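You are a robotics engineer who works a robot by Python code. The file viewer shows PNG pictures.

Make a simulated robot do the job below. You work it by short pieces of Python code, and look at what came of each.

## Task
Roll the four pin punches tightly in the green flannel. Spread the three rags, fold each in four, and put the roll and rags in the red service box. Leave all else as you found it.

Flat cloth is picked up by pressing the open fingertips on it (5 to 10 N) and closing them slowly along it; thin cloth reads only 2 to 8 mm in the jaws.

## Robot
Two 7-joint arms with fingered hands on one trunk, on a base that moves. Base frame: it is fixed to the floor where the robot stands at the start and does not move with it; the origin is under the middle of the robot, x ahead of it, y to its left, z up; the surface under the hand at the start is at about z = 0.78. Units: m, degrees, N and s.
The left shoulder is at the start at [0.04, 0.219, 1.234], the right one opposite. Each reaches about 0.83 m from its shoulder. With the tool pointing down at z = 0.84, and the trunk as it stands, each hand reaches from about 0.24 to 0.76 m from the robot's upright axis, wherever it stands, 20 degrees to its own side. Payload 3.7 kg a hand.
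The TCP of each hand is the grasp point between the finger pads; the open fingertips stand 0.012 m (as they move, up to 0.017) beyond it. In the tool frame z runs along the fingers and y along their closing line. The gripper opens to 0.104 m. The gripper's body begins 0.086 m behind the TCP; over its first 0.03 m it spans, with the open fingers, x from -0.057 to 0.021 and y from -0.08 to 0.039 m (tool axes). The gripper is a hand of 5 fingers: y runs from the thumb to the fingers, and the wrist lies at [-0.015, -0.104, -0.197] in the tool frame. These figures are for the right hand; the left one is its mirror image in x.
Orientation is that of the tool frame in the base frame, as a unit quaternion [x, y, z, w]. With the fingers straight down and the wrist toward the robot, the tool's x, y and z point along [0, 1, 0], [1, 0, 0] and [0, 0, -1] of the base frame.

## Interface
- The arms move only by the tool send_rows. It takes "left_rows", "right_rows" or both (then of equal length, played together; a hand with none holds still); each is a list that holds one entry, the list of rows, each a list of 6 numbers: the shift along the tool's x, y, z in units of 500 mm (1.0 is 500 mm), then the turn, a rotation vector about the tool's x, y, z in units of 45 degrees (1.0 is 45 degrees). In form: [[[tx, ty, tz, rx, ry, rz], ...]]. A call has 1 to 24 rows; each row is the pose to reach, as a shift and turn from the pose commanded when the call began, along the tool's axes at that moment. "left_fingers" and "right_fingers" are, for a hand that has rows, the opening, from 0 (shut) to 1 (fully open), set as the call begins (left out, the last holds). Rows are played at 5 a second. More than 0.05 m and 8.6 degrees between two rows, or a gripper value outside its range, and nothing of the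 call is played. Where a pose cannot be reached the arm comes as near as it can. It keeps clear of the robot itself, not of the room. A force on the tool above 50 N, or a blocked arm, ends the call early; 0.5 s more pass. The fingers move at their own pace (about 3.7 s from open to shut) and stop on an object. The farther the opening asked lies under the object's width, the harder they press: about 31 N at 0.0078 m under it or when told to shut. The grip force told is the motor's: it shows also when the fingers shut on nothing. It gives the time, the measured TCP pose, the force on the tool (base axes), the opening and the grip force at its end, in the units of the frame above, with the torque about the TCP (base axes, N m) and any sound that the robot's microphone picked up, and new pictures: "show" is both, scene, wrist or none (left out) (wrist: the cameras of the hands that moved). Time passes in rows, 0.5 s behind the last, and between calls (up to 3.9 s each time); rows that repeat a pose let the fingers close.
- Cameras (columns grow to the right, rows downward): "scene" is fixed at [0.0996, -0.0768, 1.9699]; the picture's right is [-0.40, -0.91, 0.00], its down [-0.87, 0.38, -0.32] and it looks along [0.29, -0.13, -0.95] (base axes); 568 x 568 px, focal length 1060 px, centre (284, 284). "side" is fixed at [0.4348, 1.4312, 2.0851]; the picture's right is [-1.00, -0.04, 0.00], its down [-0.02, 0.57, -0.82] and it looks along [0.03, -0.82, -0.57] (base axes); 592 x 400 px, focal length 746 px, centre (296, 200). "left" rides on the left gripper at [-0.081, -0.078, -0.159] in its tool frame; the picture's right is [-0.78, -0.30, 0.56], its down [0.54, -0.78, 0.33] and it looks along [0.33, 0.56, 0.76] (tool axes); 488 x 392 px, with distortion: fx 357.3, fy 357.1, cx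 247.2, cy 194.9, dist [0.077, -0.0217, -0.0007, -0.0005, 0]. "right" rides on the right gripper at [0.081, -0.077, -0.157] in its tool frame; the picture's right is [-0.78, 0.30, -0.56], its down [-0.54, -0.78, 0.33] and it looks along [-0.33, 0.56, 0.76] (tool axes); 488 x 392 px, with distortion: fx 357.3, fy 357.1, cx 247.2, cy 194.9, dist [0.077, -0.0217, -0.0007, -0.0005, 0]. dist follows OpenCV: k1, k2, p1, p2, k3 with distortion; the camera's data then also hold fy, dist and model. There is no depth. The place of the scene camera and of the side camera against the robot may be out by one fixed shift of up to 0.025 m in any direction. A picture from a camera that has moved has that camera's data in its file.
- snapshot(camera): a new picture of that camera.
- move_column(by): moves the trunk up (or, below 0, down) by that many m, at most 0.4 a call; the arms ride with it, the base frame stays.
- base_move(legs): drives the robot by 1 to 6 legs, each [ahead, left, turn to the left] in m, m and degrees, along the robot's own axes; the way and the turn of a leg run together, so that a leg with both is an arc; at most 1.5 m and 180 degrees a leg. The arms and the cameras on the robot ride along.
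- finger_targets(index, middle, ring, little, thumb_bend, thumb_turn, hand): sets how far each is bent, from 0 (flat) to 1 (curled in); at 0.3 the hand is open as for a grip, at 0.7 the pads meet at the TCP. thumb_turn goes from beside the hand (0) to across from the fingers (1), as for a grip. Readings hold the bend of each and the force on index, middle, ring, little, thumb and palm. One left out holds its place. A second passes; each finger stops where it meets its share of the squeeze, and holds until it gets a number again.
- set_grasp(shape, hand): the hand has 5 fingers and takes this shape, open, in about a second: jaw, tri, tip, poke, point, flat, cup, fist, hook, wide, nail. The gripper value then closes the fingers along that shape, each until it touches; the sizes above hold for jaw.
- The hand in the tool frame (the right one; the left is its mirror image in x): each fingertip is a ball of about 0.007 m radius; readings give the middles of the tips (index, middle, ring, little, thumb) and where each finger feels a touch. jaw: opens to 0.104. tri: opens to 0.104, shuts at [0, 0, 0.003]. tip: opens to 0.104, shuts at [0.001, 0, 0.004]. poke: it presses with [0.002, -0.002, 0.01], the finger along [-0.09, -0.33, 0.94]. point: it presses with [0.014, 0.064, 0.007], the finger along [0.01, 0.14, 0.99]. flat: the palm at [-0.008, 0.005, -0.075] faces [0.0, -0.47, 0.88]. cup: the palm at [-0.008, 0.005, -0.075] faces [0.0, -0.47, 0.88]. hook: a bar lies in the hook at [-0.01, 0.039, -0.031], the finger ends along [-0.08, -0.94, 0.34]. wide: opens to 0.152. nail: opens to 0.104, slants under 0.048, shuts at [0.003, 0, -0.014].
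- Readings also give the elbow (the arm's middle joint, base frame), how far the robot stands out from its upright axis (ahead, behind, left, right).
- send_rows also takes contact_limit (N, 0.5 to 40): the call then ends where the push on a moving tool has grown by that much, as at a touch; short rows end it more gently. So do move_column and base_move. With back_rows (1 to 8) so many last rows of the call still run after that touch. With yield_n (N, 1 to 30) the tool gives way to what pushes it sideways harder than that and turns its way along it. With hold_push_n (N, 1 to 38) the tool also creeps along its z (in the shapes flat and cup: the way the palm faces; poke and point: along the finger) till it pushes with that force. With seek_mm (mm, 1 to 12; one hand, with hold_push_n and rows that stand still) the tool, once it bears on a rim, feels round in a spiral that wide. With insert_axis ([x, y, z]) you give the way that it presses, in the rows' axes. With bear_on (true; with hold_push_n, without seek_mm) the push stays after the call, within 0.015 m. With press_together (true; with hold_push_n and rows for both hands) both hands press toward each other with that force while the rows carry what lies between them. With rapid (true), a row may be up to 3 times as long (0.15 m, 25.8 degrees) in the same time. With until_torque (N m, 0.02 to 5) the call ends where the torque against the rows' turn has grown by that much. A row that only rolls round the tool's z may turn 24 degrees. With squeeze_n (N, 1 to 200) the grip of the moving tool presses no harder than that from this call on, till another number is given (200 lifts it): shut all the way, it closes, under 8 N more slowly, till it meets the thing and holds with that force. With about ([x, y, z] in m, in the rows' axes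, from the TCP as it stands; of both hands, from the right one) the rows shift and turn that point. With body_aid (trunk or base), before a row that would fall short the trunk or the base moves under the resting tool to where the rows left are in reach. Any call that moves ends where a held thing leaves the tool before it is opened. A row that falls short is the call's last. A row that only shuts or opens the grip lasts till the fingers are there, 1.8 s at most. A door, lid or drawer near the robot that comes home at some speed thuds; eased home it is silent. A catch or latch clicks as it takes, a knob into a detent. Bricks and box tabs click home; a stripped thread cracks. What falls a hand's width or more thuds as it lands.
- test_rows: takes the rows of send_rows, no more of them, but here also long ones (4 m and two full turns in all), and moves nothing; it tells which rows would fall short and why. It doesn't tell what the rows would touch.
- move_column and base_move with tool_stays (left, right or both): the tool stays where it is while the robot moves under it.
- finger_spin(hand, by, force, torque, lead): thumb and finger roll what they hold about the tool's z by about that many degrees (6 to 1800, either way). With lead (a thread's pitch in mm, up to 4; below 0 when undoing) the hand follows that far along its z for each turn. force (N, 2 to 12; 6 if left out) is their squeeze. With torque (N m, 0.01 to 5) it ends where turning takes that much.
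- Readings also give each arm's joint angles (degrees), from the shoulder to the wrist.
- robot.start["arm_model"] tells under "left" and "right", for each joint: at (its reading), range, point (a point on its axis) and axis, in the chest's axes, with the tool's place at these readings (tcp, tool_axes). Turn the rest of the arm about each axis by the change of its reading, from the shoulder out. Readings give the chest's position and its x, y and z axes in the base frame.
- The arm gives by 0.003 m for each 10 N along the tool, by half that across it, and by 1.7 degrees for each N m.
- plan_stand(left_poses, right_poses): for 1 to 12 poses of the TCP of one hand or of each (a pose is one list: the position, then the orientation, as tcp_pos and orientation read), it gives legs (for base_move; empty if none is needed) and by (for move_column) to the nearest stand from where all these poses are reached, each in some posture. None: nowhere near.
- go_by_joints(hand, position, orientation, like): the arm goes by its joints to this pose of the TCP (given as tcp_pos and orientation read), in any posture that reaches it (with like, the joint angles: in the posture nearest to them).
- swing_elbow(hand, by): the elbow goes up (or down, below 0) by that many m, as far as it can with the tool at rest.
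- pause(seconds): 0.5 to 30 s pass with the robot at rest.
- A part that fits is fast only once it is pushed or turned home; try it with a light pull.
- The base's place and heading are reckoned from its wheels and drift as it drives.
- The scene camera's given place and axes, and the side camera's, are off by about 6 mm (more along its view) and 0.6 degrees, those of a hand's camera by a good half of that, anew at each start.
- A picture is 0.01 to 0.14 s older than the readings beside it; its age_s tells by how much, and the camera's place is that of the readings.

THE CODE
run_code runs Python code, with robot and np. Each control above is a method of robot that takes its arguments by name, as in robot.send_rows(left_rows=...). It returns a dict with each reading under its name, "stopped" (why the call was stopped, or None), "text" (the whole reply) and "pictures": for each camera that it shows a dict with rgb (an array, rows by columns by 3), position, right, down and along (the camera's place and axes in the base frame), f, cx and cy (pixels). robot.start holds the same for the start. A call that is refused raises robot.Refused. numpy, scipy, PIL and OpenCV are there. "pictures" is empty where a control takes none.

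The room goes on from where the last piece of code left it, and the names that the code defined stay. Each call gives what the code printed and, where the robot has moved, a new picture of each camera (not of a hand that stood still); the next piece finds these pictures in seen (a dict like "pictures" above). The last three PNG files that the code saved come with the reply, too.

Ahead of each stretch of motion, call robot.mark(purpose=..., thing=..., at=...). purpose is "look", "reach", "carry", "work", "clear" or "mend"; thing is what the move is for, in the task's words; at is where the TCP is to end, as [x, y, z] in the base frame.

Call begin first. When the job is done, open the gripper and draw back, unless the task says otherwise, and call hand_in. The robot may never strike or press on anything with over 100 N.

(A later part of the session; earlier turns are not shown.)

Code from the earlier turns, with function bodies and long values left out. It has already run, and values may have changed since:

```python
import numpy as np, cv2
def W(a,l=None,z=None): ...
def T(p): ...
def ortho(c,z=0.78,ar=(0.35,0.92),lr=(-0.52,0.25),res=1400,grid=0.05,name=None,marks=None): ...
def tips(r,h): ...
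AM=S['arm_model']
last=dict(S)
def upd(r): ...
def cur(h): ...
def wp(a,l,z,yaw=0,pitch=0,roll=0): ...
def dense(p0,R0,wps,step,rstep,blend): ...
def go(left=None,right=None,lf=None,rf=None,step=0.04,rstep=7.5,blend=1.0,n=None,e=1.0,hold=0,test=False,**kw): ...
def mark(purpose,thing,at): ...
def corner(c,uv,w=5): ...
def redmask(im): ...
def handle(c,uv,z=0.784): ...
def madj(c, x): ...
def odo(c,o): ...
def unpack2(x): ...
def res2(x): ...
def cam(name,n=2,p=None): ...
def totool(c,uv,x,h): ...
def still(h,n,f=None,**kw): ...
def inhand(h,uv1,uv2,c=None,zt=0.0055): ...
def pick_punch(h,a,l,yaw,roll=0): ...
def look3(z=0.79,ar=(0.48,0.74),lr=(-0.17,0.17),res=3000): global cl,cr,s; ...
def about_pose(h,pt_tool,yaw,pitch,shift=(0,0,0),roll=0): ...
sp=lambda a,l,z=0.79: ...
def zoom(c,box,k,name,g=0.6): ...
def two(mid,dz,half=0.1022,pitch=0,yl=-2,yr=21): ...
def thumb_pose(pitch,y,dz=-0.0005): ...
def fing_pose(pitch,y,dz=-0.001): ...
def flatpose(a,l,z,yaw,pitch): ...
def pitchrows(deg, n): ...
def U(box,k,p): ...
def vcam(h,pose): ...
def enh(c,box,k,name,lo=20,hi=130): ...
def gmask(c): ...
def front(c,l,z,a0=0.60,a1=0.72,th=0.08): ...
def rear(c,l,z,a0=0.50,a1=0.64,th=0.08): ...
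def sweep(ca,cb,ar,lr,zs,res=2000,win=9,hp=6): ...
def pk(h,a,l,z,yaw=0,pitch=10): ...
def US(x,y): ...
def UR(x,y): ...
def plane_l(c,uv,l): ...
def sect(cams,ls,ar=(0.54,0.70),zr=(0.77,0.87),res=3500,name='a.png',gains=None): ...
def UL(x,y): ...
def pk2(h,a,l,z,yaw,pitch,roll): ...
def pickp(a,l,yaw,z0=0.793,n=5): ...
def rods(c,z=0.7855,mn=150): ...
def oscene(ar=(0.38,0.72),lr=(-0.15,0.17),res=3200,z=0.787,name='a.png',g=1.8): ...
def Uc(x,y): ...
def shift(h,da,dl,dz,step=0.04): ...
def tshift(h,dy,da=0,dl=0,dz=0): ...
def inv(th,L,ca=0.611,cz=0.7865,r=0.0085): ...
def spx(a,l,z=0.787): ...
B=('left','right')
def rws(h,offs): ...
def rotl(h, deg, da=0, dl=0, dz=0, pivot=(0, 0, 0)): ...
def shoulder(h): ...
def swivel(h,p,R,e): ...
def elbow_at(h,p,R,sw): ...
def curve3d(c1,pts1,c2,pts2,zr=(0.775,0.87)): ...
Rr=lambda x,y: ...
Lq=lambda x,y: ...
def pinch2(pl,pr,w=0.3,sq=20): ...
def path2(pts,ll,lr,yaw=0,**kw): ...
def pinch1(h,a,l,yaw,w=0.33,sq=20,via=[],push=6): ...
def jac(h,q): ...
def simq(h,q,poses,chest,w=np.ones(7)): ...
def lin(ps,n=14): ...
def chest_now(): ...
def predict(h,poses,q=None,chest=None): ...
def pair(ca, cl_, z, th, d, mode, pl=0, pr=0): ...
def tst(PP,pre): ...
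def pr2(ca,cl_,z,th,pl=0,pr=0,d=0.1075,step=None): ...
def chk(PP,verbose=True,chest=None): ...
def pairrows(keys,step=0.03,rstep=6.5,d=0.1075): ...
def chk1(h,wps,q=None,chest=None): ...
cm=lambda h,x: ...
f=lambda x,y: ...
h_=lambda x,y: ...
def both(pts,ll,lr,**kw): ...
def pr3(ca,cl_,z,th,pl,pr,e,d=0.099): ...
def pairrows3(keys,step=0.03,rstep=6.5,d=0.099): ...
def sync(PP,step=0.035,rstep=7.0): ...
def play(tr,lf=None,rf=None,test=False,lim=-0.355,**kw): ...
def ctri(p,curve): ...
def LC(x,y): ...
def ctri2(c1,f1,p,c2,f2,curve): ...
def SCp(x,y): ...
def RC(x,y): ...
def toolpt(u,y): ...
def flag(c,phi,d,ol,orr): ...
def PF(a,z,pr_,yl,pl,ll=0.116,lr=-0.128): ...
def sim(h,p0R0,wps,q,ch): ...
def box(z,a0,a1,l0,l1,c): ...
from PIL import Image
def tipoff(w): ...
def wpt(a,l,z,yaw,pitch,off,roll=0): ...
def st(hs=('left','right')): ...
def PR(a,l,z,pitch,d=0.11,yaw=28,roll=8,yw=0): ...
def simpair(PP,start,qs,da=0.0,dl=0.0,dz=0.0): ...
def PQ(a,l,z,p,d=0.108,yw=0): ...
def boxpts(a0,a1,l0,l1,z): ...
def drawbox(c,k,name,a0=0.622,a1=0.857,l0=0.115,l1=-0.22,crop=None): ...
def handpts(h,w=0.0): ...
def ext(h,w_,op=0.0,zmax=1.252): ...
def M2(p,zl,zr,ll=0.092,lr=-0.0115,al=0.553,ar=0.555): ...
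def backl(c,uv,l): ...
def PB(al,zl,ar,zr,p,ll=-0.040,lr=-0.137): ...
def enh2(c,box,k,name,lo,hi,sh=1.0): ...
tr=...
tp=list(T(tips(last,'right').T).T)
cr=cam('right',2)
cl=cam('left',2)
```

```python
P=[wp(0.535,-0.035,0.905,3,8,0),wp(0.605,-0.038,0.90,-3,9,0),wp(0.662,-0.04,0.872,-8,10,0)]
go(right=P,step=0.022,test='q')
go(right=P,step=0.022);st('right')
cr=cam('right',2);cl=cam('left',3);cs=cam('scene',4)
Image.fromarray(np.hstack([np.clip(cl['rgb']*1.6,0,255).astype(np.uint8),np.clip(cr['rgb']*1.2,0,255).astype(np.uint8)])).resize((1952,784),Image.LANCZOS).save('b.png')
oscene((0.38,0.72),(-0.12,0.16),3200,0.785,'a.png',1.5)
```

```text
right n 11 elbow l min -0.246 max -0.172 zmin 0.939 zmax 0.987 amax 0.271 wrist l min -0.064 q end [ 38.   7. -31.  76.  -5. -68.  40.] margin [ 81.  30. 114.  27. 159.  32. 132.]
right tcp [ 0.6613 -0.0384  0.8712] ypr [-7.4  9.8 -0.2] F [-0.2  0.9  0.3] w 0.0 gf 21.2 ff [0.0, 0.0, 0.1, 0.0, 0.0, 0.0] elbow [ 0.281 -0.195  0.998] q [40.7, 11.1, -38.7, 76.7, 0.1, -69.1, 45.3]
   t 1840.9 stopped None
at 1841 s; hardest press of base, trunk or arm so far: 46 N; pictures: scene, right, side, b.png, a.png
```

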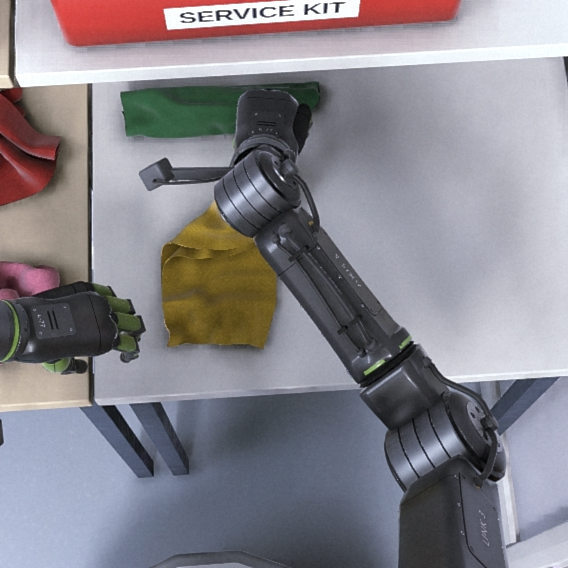

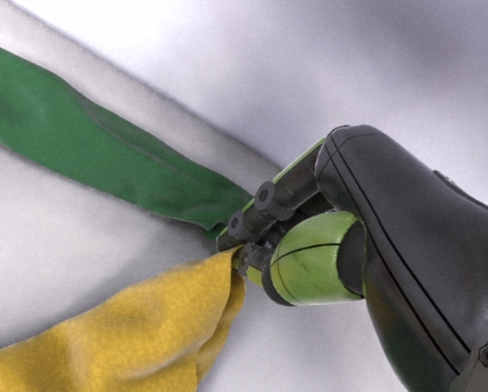

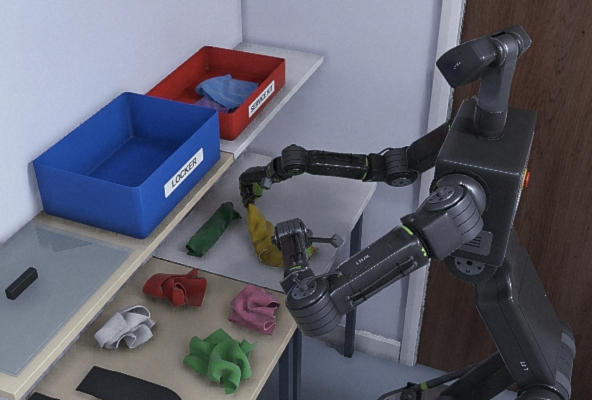

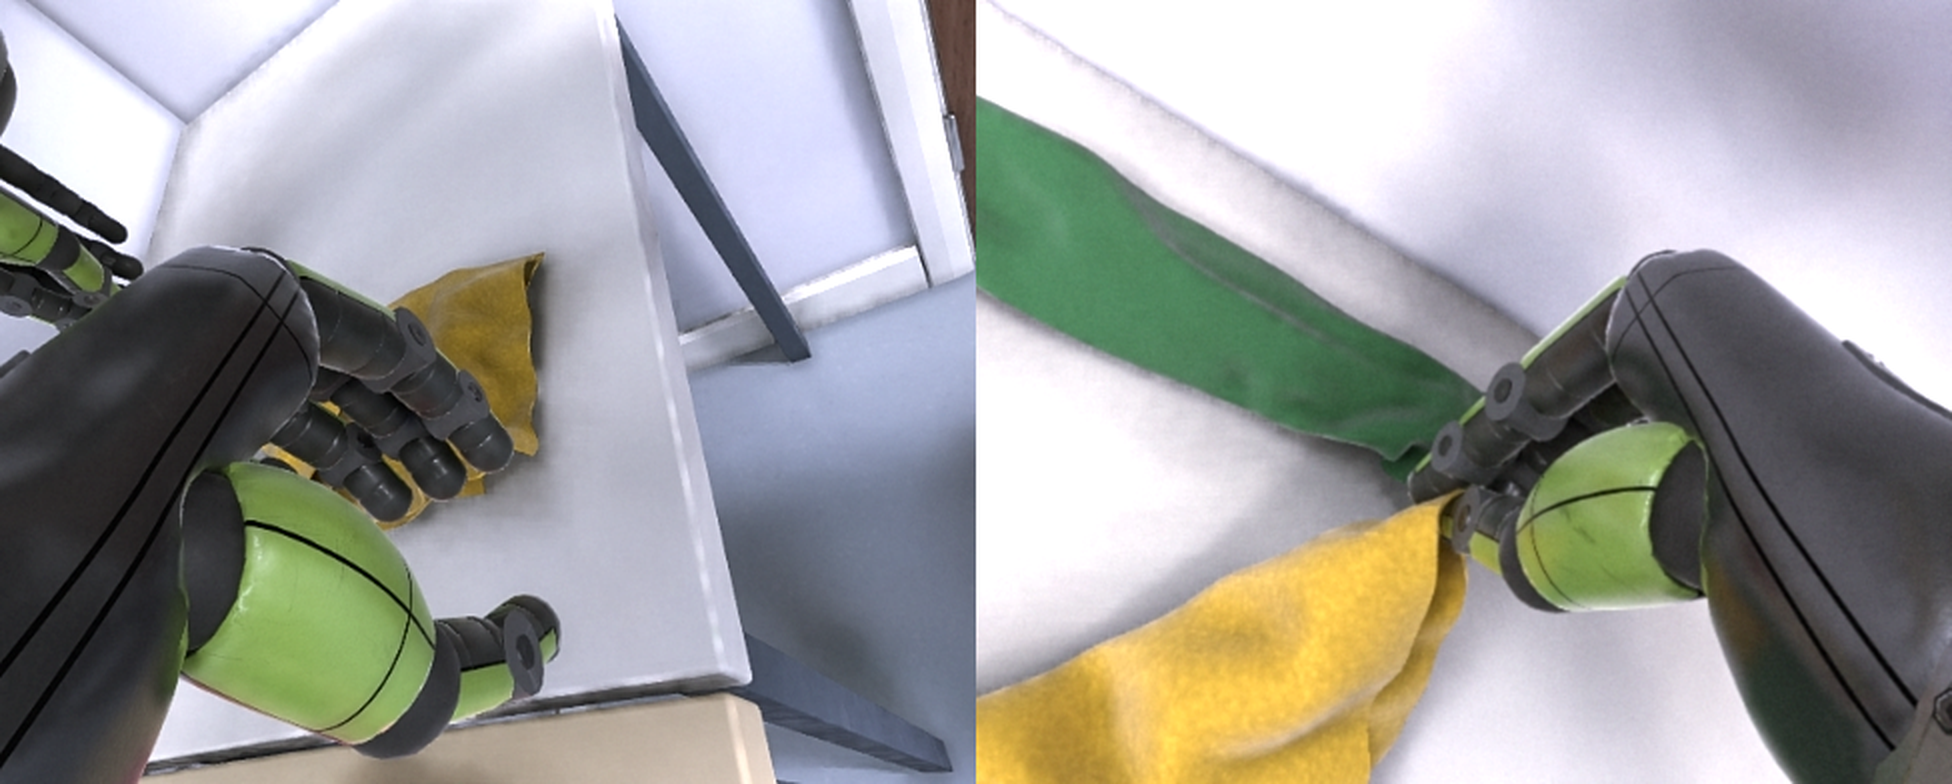

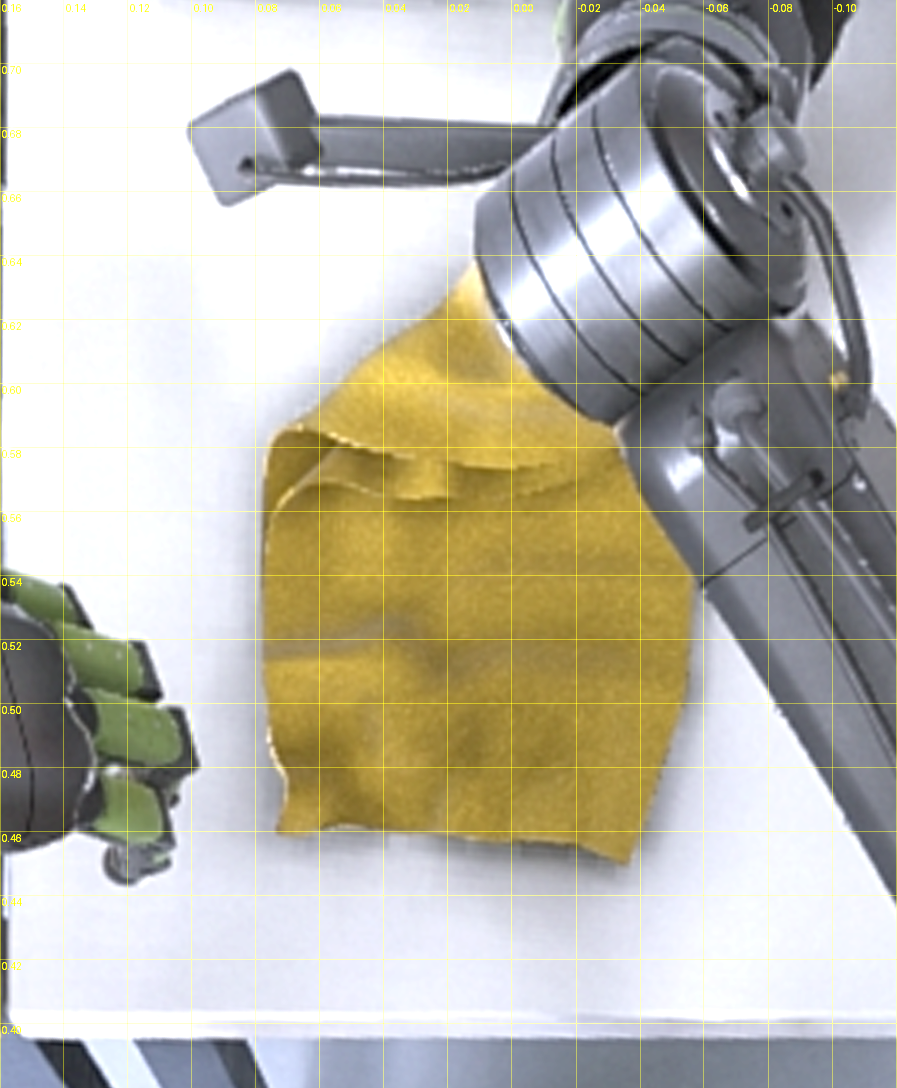

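```python
def caps(h,w,el,wr):
    p,R=w[:2];sg=1 if h=='right' else -1
    f=lambda x,y,z:T(p+R@np.array([sg*x,y,z]))
    return [('fore',el,wr,0.05),('wrist',wr,f(-0.015,-0.045,-0.14),0.047),('palm',f(-0.005,-0.03,-0.125),f(-0.005,0.015,-0.095),0.03),('palm2',f(-0.035,-0.03,-0.125),f(-0.035,0.015,-0.095),0.027),
            ('fing',f(0.008,0.045,-0.06),f(-0.045,0.045,-0.06),0.016),('tips',f(0.006,0.01,0),f(-0.04,0.01,-0.005),0.012),('thumb',f(0,-0.05,-0.09),f(0,-0.02,-0.01),0.02),('cam',f(0.081,-0.077,-0.157),f(0.07,-0.077,-0.157),0.025)]
def segd(a,b,c,d):
    s=np.linspace(0,1,15)[:,None];A=a+(b-a)*s;Cc=c+(d-c)*s
    return np.linalg.norm(A[:,None]-Cc[None],axis=2).min()
def simclear(PP,da=0,dz=0,start=None,qs=None):
    ch=(chest_now()[0]+W(da,0,dz)-W(0,0,0),chest_now()[1])
    st_=list(start or [cur('left'),cur('right')]);q=list(qs or [last['left_joint angles'],last['right_joint angles']])
    for pp in PP:
        C_=[];txt=''
        for k,h in enumerate(B):
            w=pp[k];f,Ln=dense(*st_[k][:2],[w[:2]],0.02,5,0.01);ps=[f(s) for s in np.linspace(0,Ln,int(Ln)+2)]
            Q,P=predict(h,ps,q[k],ch);q[k]=Q[-1];st_[k]=w[:2];rg=np.array(AM[h]['range']);mg=np.minimum(Q-rg[:,0],rg[:,1]-Q)
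            C_.append(caps(h,w,P[-1,3],P[-1,5]));txt+='%s %s el %s wr %s mg %d q%d | '%(h[0],T(w[0]).round(3),P[-1,3].round(2),P[-1,5].round(2),mg.min(),mg.min(0).argmin()+1)
        d=min((segd(x[1],x[2],y[1],y[2])-x[3]-y[3],x[0],y[0]) for x in C_[0] for y in C_[1])
        print(txt,'clear %.3f %s-%s'%d)
    return q
simclear([(wp(0.425,0.135,0.87,-75,6),wp(0.661,-0.038,0.871,-8,10)),
 (wp(0.461,-0.035,0.82,-85,0),wp(0.68,-0.06,0.85,12,8,4)),
 (wp(0.461,-0.035,0.795,-85,0),wp(0.68,-0.06,0.85,12,8,4)),
 (wp(0.44,0.03,0.88,-80,5),wp(0.69,-0.02,0.89,10,14,4)),
 (wp(0.43,0.115,0.94,-80,5),wp(0.69,0.065,0.935,10,17,4)),
 (wp(0.42,0.05,0.85,-85,0),wp(0.685,0.0,0.845,5,10,4)),
 (wp(0.412,0.0,0.80,-90,-5),wp(0.678,-0.05,0.795,0,5,0))]);
print('ref pair');simclear([PQ(0.55,0.04,0.80,3,0.097)]);
```

```text
l [0.425 0.135 0.87 ] el [0.26 0.51 1.1 ] wr [0.41 0.26 1.06] mg 35 q4 | r [ 0.661 -0.038  0.871] el [ 0.28 -0.19  1.  ] wr [ 0.52 -0.03  1.05] mg 34 q2 |  clear 0.090 fing-cam
l [ 0.461 -0.035  0.82 ] el [0.33 0.33 1.07] wr [0.47 0.07 1.02] mg 31 q2 | r [ 0.68 -0.06  0.85] el [ 0.29 -0.23  1.02] wr [ 0.56 -0.12  1.03] mg 34 q2 |  clear 0.035 wrist-cam
l [ 0.461 -0.035  0.795] el [0.33 0.32 1.06] wr [0.47 0.07 0.99] mg 30 q2 | r [ 0.68 -0.06  0.85] el [ 0.29 -0.23  1.02] wr [ 0.56 -0.12  1.03] mg 41 q2 |  clear 0.045 wrist-cam
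l [0.44 0.03 0.88] el [0.32 0.42 1.09] wr [0.43 0.15 1.07] mg 30 q2 | r [ 0.69 -0.02  0.89] el [ 0.29 -0.21  1.02] wr [ 0.55 -0.07  1.05] mg 37 q2 |  clear 0.052 palm2-cam
l [0.43  0.115 0.94 ] el [0.28 0.49 1.13] wr [0.42 0.24 1.13] mg 34 q4 | r [0.69  0.065 0.935] el [ 0.31 -0.16  1.02] wr [0.54 0.01 1.09] mg 28 q2 |  clear 0.046 palm2-cam
l [0.42 0.05 0.85] el [0.31 0.42 1.09] wr [0.43 0.16 1.05] mg 34 q4 | r [0.685 0.    0.845] el [ 0.29 -0.18  1.01] wr [ 0.55 -0.04  1.02] mg 28 q2 |  clear 0.059 palm2-fore
l [ 0.412 -0.     0.8  ] el [0.33 0.35 1.07] wr [0.43 0.09 1.01] mg 37 q2 | r [ 0.678 -0.05   0.795] el [ 0.29 -0.19  1.01] wr [ 0.56 -0.07  0.98] mg 32 q2 |  clear 0.050 palm2-fore
ref pair
l [0.55  0.088 0.803] el [0.26 0.39 1.01] wr [0.45 0.17 0.99] mg 36 q4 | r [ 0.55  -0.009  0.8  ] el [ 0.21 -0.25  0.96] wr [ 0.45 -0.09  0.98] mg 34 q2 |  clear -0.009 cam-cam
at 1841 s; hardest press of base, trunk or arm so far: 46 N; pictures: none, as the robot has not moved
```

```python
tr=sync([(wp(0.445,0.05,0.85,-82,3),wp(0.672,-0.052,0.86,5,9,2)),(wp(0.461,-0.034,0.822,-88,0),wp(0.68,-0.06,0.85,12,8,4))],0.028,6);play(tr,test='q')
play(tr,0.31,None);st()
tp=list(T(tips(last,'left').T).T);print(np.array(tp).round(4))
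cl=cam('left',4);cs=cam('scene',2)
ortho(cl,0.786,(0.42,0.54),(-0.09,0.07),6000,0.02,'a.png',marks=tp);
im=np.array(Image.open('a.png')).astype(np.float32)*1.7;Image.fromarray(np.clip(im,0,255).astype(np.uint8)).save('a.png')
```

```text
left n 8 elbow l min 0.324 max 0.496 zmin 1.075 zmax 1.101 amax 0.335 wrist l min 0.071 q end [ 62.   9. -87.  73.  82. -48. -32.] margin [108.  32.  60.  38.  82.  67. 140.]
right n 8 elbow l min -0.231 max -0.197 zmin 0.999 zmax 1.017 amax 0.289 wrist l min -0.115 q end [ 44.  18. -38.  66.  29. -51.  17.] margin [107.  35. 109.  64. 135.  48. 129.]
left tcp [ 0.4604 -0.0356  0.8222] ypr [-88.1  -0.2  -0.1] F [-0.2 -0.4  0.2] w 0.0338 gf 0.0 ff [0.0, 0.1, 0.1, 0.0, 0.0, 0.0] elbow [0.333 0.324 1.076] q [61.5, 9.1, -87.0, 74.2, 81.4, -47.8, -30.9]
right tcp [ 0.6803 -0.0616  0.8504] ypr [11.7  8.2  4.4] F [-0.3  1.1  0.2] w 0.0 gf 20.9 ff [0.0, 0.0, 0.1, 0.0, 0.0, 0.0] elbow [ 0.286 -0.233  1.015] q [43.4, 18.3, -37.8, 67.6, 28.7, -51.4, 17.8]
   t 1843.0 stopped None
[[ 0.4559 -0.0591  0.818 ]
 [ 0.4721 -0.0582  0.8183]
 [ 0.4895 -0.0585  0.8221]
 [ 0.5041 -0.0599  0.8345]
 [ 0.4602 -0.0116  0.8194]]
at 1843 s; hardest press of base, trunk or arm so far: 46 N; pictures: scene, right, left, side, a.png
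```

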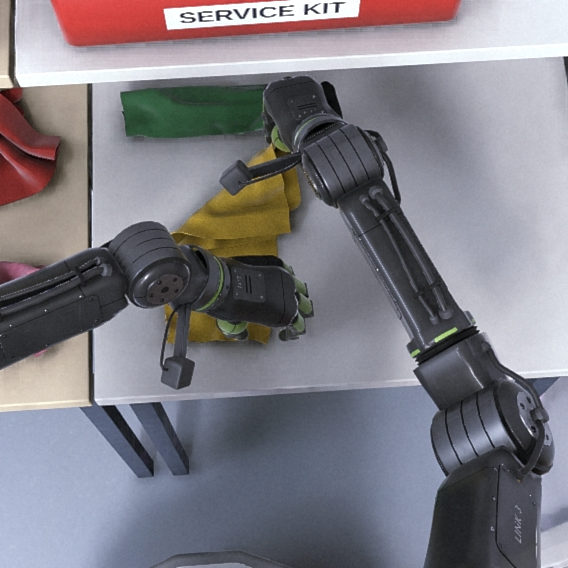

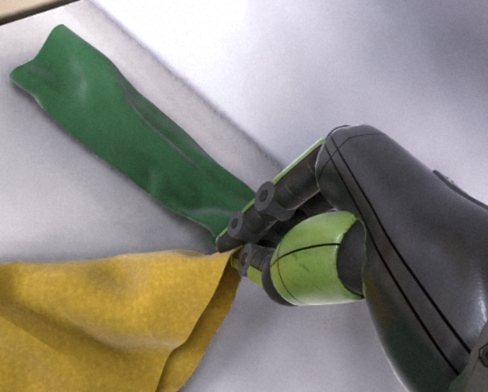

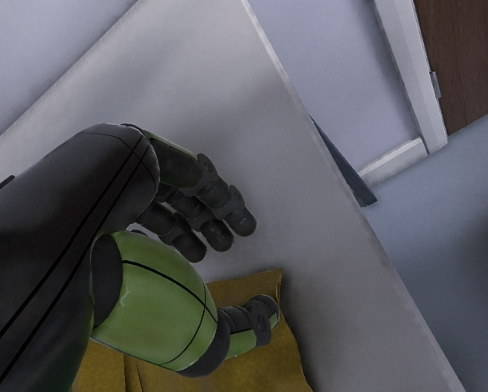

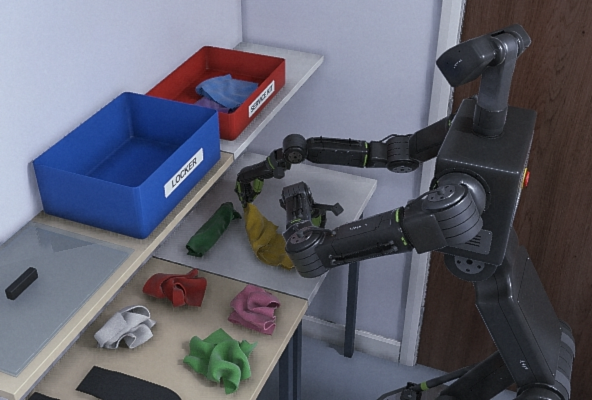

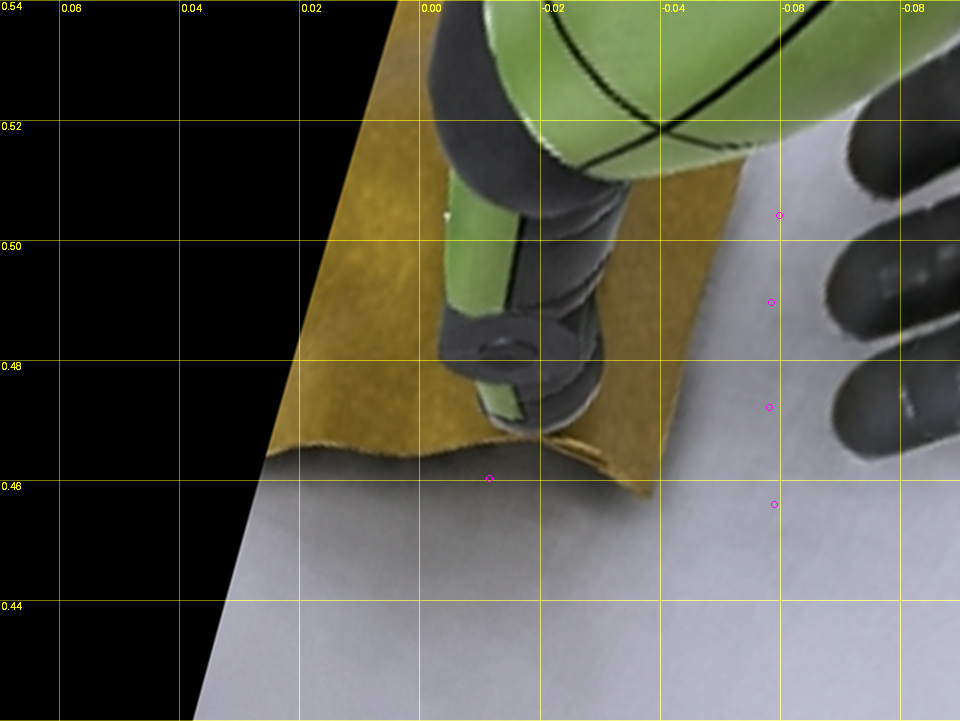

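```python
go(left=[wp(0.471,-0.0375,0.7975,-91,-1)],step=0.009,contact_limit=3)
still('left',4,None,hold_push_n=5);st('left')
sh=[0.0022,0.0044,0.0066,0.0088,0.0105,0.011,0.011,0.011,0.011,0.011]
upd(robot.send_rows(left_rows=[[[0,-s/0.5,0,0,0,0] for s in sh]],left_fingers=0.0,hold_push_n=5,squeeze_n=21));st('left')
cl=cam('left',2);im0=cl['rgb']
tr=sync([(wp(0.468,-0.02,0.835,-88,1),wp(0.683,-0.055,0.858,12,9,4)),(wp(0.445,0.03,0.89,-82,4),wp(0.688,-0.02,0.895,10,14,4))],0.022,6);play(tr);st()
cl=cam('left',2);cr=cam('right',2);cs=cam('scene',2)
Image.fromarray(np.hstack([np.clip(im0*1.6,0,255).astype(np.uint8),np.clip(cl['rgb']*1.6,0,255).astype(np.uint8),cr['rgb']])).resize((2196,588),Image.LANCZOS).save('b.png')
```

```text
left tcp [ 0.4718 -0.0381  0.7938] ypr [-90.9  -0.7   0.1] F [-0.8  0.   5.6] w 0.0317 gf 0.1 ff [0.0, 0.0, 0.1, 0.1, 0.0, 0.0] elbow [0.328 0.303 1.064] q [59.1, 5.2, -85.9, 64.5, 85.1, -48.1, -42.0]
   t 1845.9 stopped None
left tcp [ 0.4716 -0.0269  0.7942] ypr [-90.9  -0.7   0.2] F [ 0.4 -0.7  4.2] w 0.0 gf 20.8 ff [0.0, 0.0, 0.1, 0.0, 0.0, 0.0] elbow [0.328 0.313 1.064] q [59.0, 7.2, -85.7, 66.4, 85.0, -48.4, -42.1]
   t 1848.0 stopped None
left tcp [0.4456 0.0313 0.8884] ypr [-82.1   4.   -0.1] F [ 1.4 -0.7  0.4] w 0.0 gf 21.0 ff [0.0, 0.1, 0.1, 0.0, 0.0, 0.0] elbow [0.317 0.416 1.098] q [63.9, 26.3, -83.0, 96.9, 78.3, -48.3, -18.4]
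right tcp [ 0.6876 -0.0188  0.8945] ypr [10.  13.8  3.6] F [-1.7  1.1  0.1] w 0.0 gf 21.0 ff [0.0, 0.1, 0.1, 0.0, 0.0, 0.0] elbow [ 0.291 -0.213  1.013] q [43.9, 14.6, -37.8, 73.5, 18.6, -54.4, 26.2]
   t 1850.4 stopped None
at 1851 s; hardest press of base, trunk or arm so far: 46 N; pictures: scene, right, left, side
```

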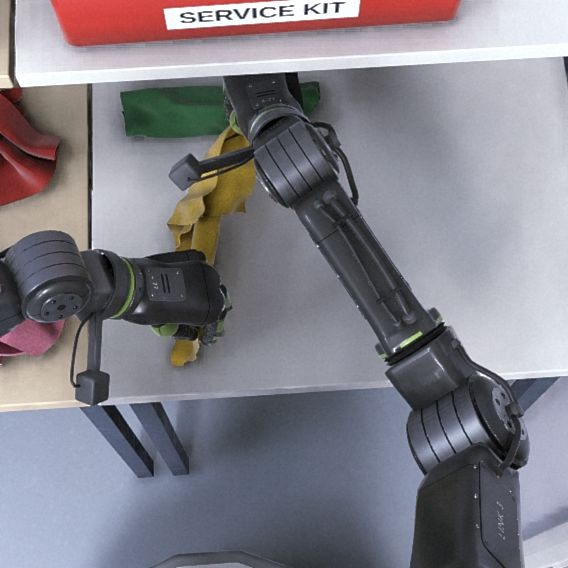

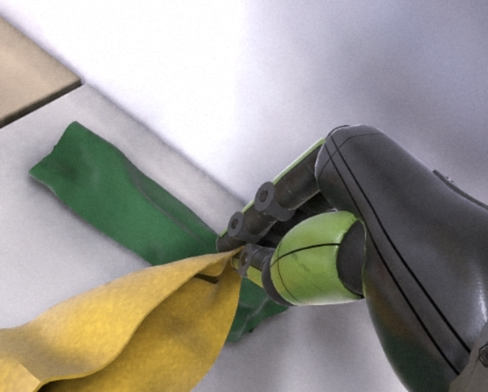

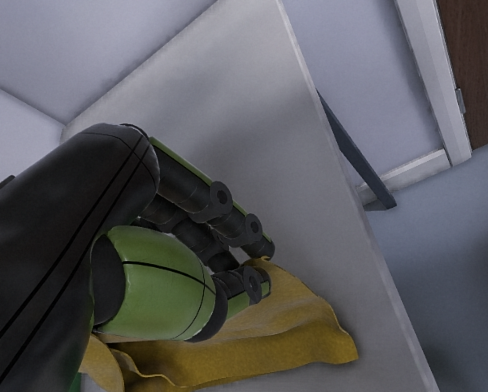

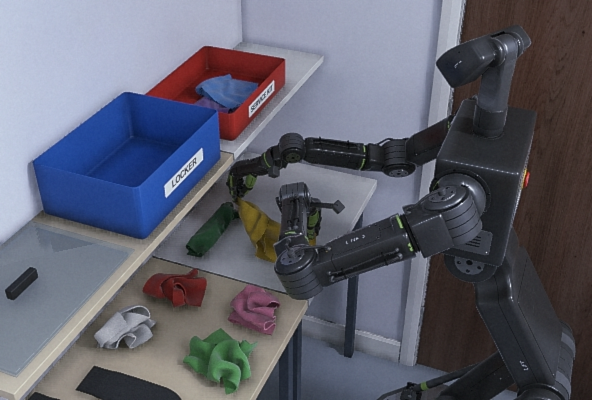

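```python
cs=cam('scene',6);cd=cam('side',6);cr=cam('right',3);cl=cam('left',3)
enh2(cs,(140,110,290,380),5,'a.png',20,190,0.6)
enh2(cd,(215,175,335,280),10,'b.png',10,170,0.6)
Image.fromarray(np.hstack([np.clip(cl['rgb']*1.6,0,255).astype(np.uint8),cr['rgb']])).resize((1952,784),Image.LANCZOS).save('c.png')
```

```text
at 1851 s; hardest press of base, trunk or arm so far: 46 N; pictures: a.png, b.png, c.png
```

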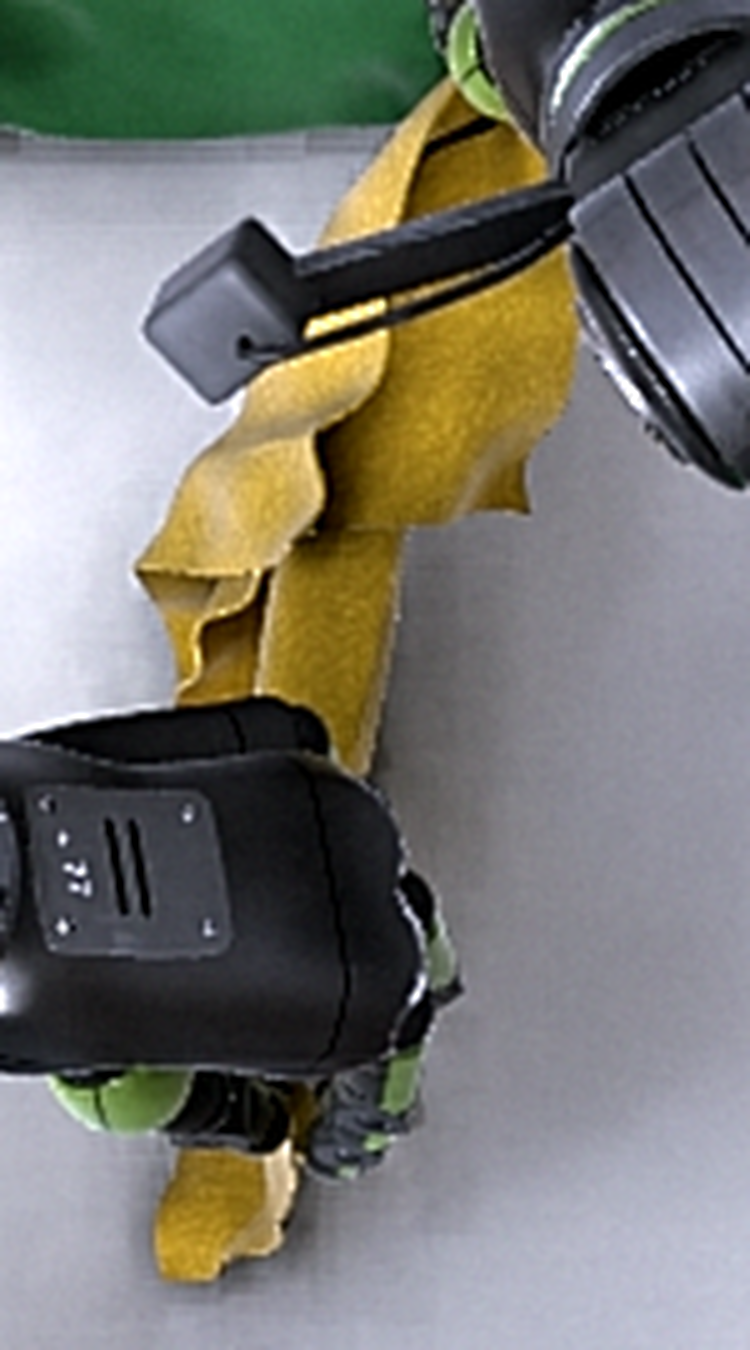

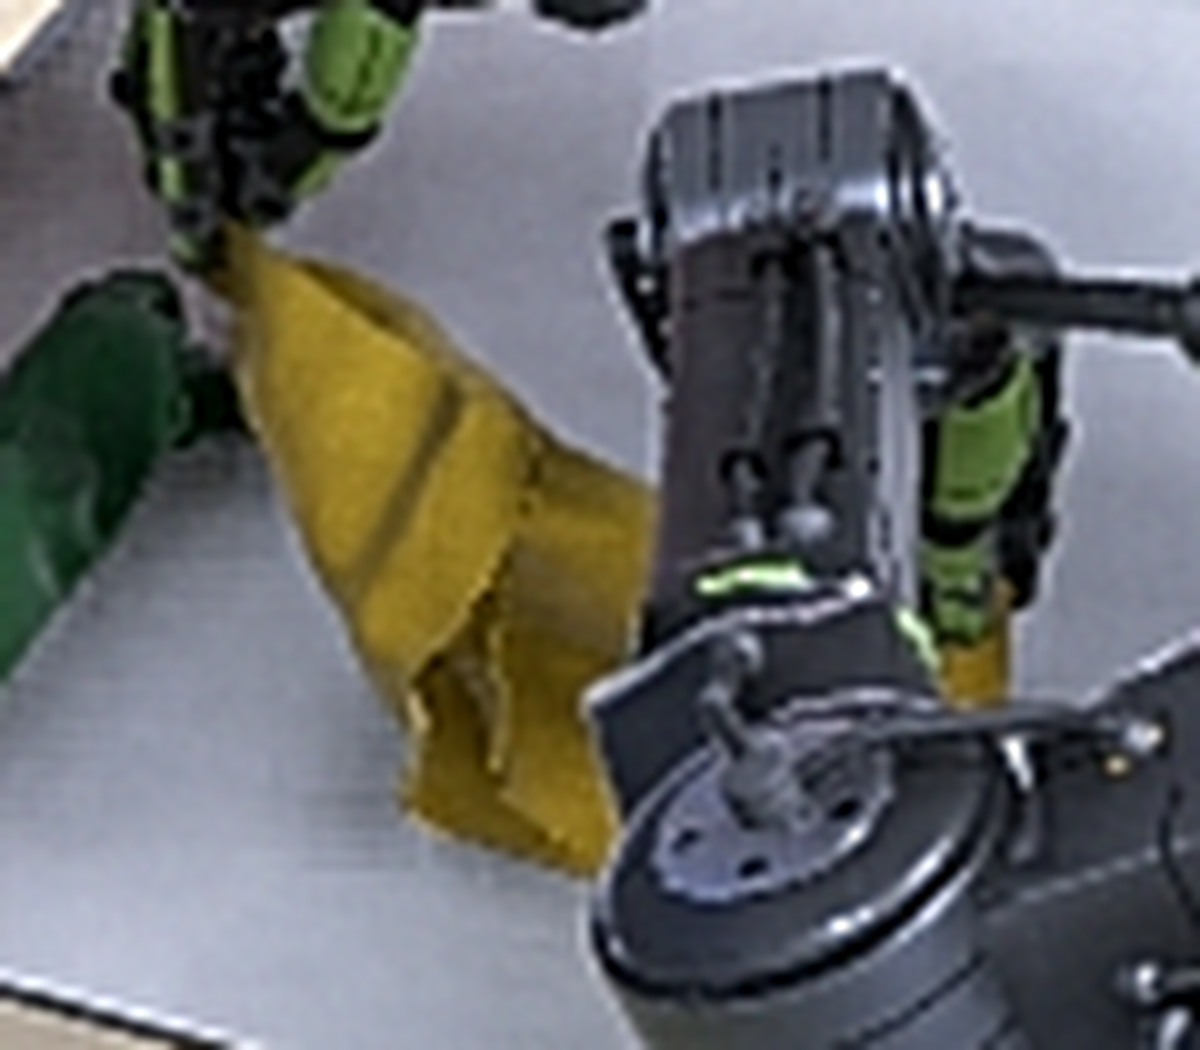

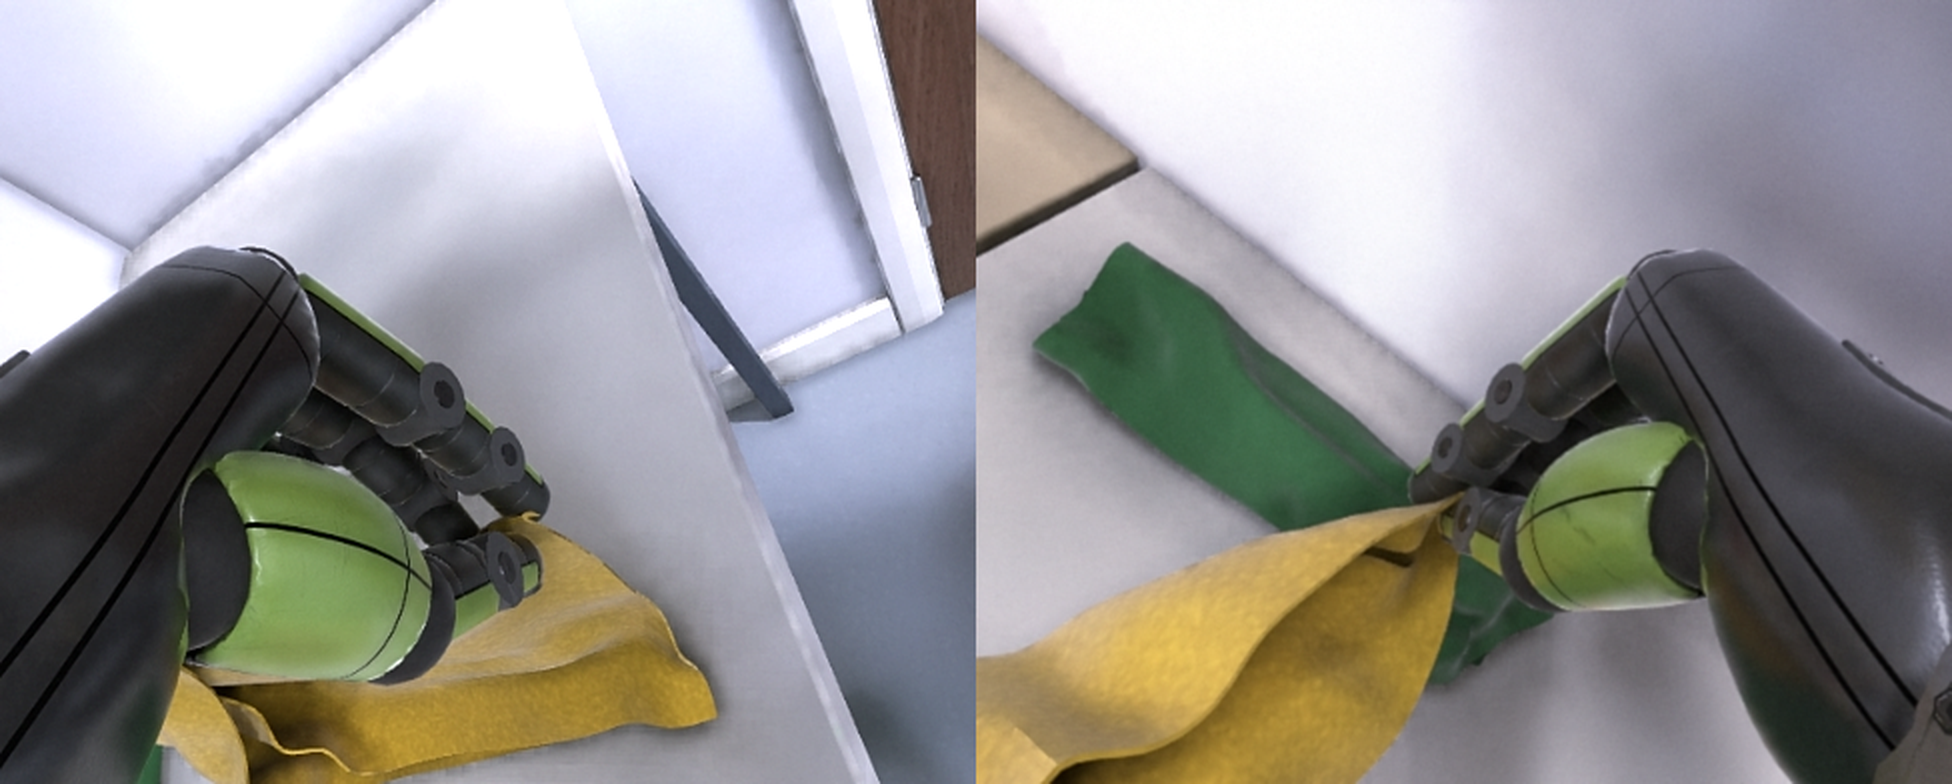

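```python
simclear([(wp(0.42,0.08,0.93,-80,5),wp(0.66,0.02,0.93,-10,17,12)),
 (wp(0.41,0.115,0.95,-80,5),wp(0.645,0.04,0.95,-35,18,25)),
 (wp(0.41,0.115,0.95,-80,5),wp(0.645,0.04,0.95,-55,15,30))]);
```

```text
l [0.42 0.08 0.93] el [0.3  0.47 1.12] wr [0.41 0.2  1.12] mg 33 q4 | r [0.66 0.02 0.93] el [ 0.27 -0.17  0.99] wr [ 0.5  -0.01  1.08] mg 29 q2 |  clear 0.034 palm2-fore
l [0.41  0.115 0.95 ] el [0.28 0.5  1.13] wr [0.4  0.24 1.14] mg 28 q4 | r [0.645 0.04  0.95 ] el [ 0.25 -0.12  0.97] wr [0.46 0.05 1.08] mg 20 q2 |  clear 0.001 palm2-fore
l [0.41  0.115 0.95 ] el [0.28 0.5  1.13] wr [0.4  0.24 1.14] mg 28 q4 | r [0.645 0.04  0.95 ] el [ 0.25 -0.07  0.98] wr [0.47 0.09 1.08] mg 11 q2 |  clear -0.033 palm2-fore
at 1851 s; hardest press of base, trunk or arm so far: 46 N; pictures: none, as the robot has not moved
```

```python
simclear([(wp(0.432,0.06,0.925,-80,5),wp(0.673,0.015,0.93,6,15,18)),
 (wp(0.42,0.085,0.945,-80,5),wp(0.662,0.05,0.955,0,15,38))]);
simclear([(wp(0.42,0.085,0.945,-80,5),wp(0.662,0.05,0.955,-12,12,50))]);
```

```text
l [0.432 0.06  0.925] el [0.31 0.45 1.11] wr [0.43 0.18 1.11] mg 38 q4 | r [0.673 0.015 0.93 ] el [ 0.28 -0.21  1.  ] wr [ 0.53 -0.08  1.08] mg 37 q2 |  clear 0.053 palm2-cam
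l [0.42  0.085 0.945] el [0.3  0.48 1.13] wr [0.41 0.21 1.13] mg 32 q4 | r [0.662 0.05  0.955] el [ 0.27 -0.2   0.99] wr [ 0.52 -0.08  1.07] mg 35 q2 |  clear 0.074 palm2-cam
l [0.42  0.085 0.945] el [0.3  0.48 1.13] wr [0.41 0.21 1.13] mg 32 q4 | r [0.662 0.05  0.955] el [ 0.24 -0.19  0.97] wr [ 0.51 -0.08  1.05] mg 31 q2 |  clear 0.077 palm2-cam
at 1851 s; hardest press of base, trunk or arm so far: 46 N; pictures: none, as the robot has not moved
```

```python
mark('mend','yellow rag: hang it from its first fold',[0.662,0.05,0.955])
tr=sync([(wp(0.432,0.06,0.925,-80,5),wp(0.673,0.015,0.93,4,15,22)),(wp(0.42,0.085,0.945,-80,5),wp(0.662,0.05,0.955,-12,12,50))],0.03,8);play(tr);st()
cs=cam('scene',4);cd=cam('side',4);cr=cam('right',2);cl=cam('left',2)
enh2(cs,(90,110,290,400),4,'a.png',20,190,0.6)
enh2(cd,(205,165,335,290),8,'b.png',10,170,0.6)
Image.fromarray(np.hstack([np.clip(cl['rgb']*1.6,0,255).astype(np.uint8),cr['rgb']])).resize((1952,784),Image.LANCZOS).save('c.png')
```

```text
left tcp [0.4198 0.0847 0.9441] ypr [-80.    4.6   0.1] F [ 1.1 -0.3  0.3] w 0.0 gf 21.4 ff [0.0, 0.1, 0.0, 0.0, 0.1, 0.0] elbow [0.294 0.475 1.126] q [66.7, 38.3, -79.3, 111.8, 79.6, -51.9, -12.3]
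right tcp [0.662  0.0491 0.9552] ypr [-11.8  12.   49.9] F [-0.9  1.   0.2] w 0.0 gf 20.6 ff [0.0, 0.0, 0.0, 0.0, 0.1, 0.1] elbow [ 0.247 -0.205  0.972] q [32.5, 12.3, -26.9, 84.6, 28.1, -40.7, 50.9]
   t 1853.3 stopped None
at 1853 s; hardest press of base, trunk or arm so far: 46 N; pictures: scene, right, left, side, a.png, b.png, c.png
```

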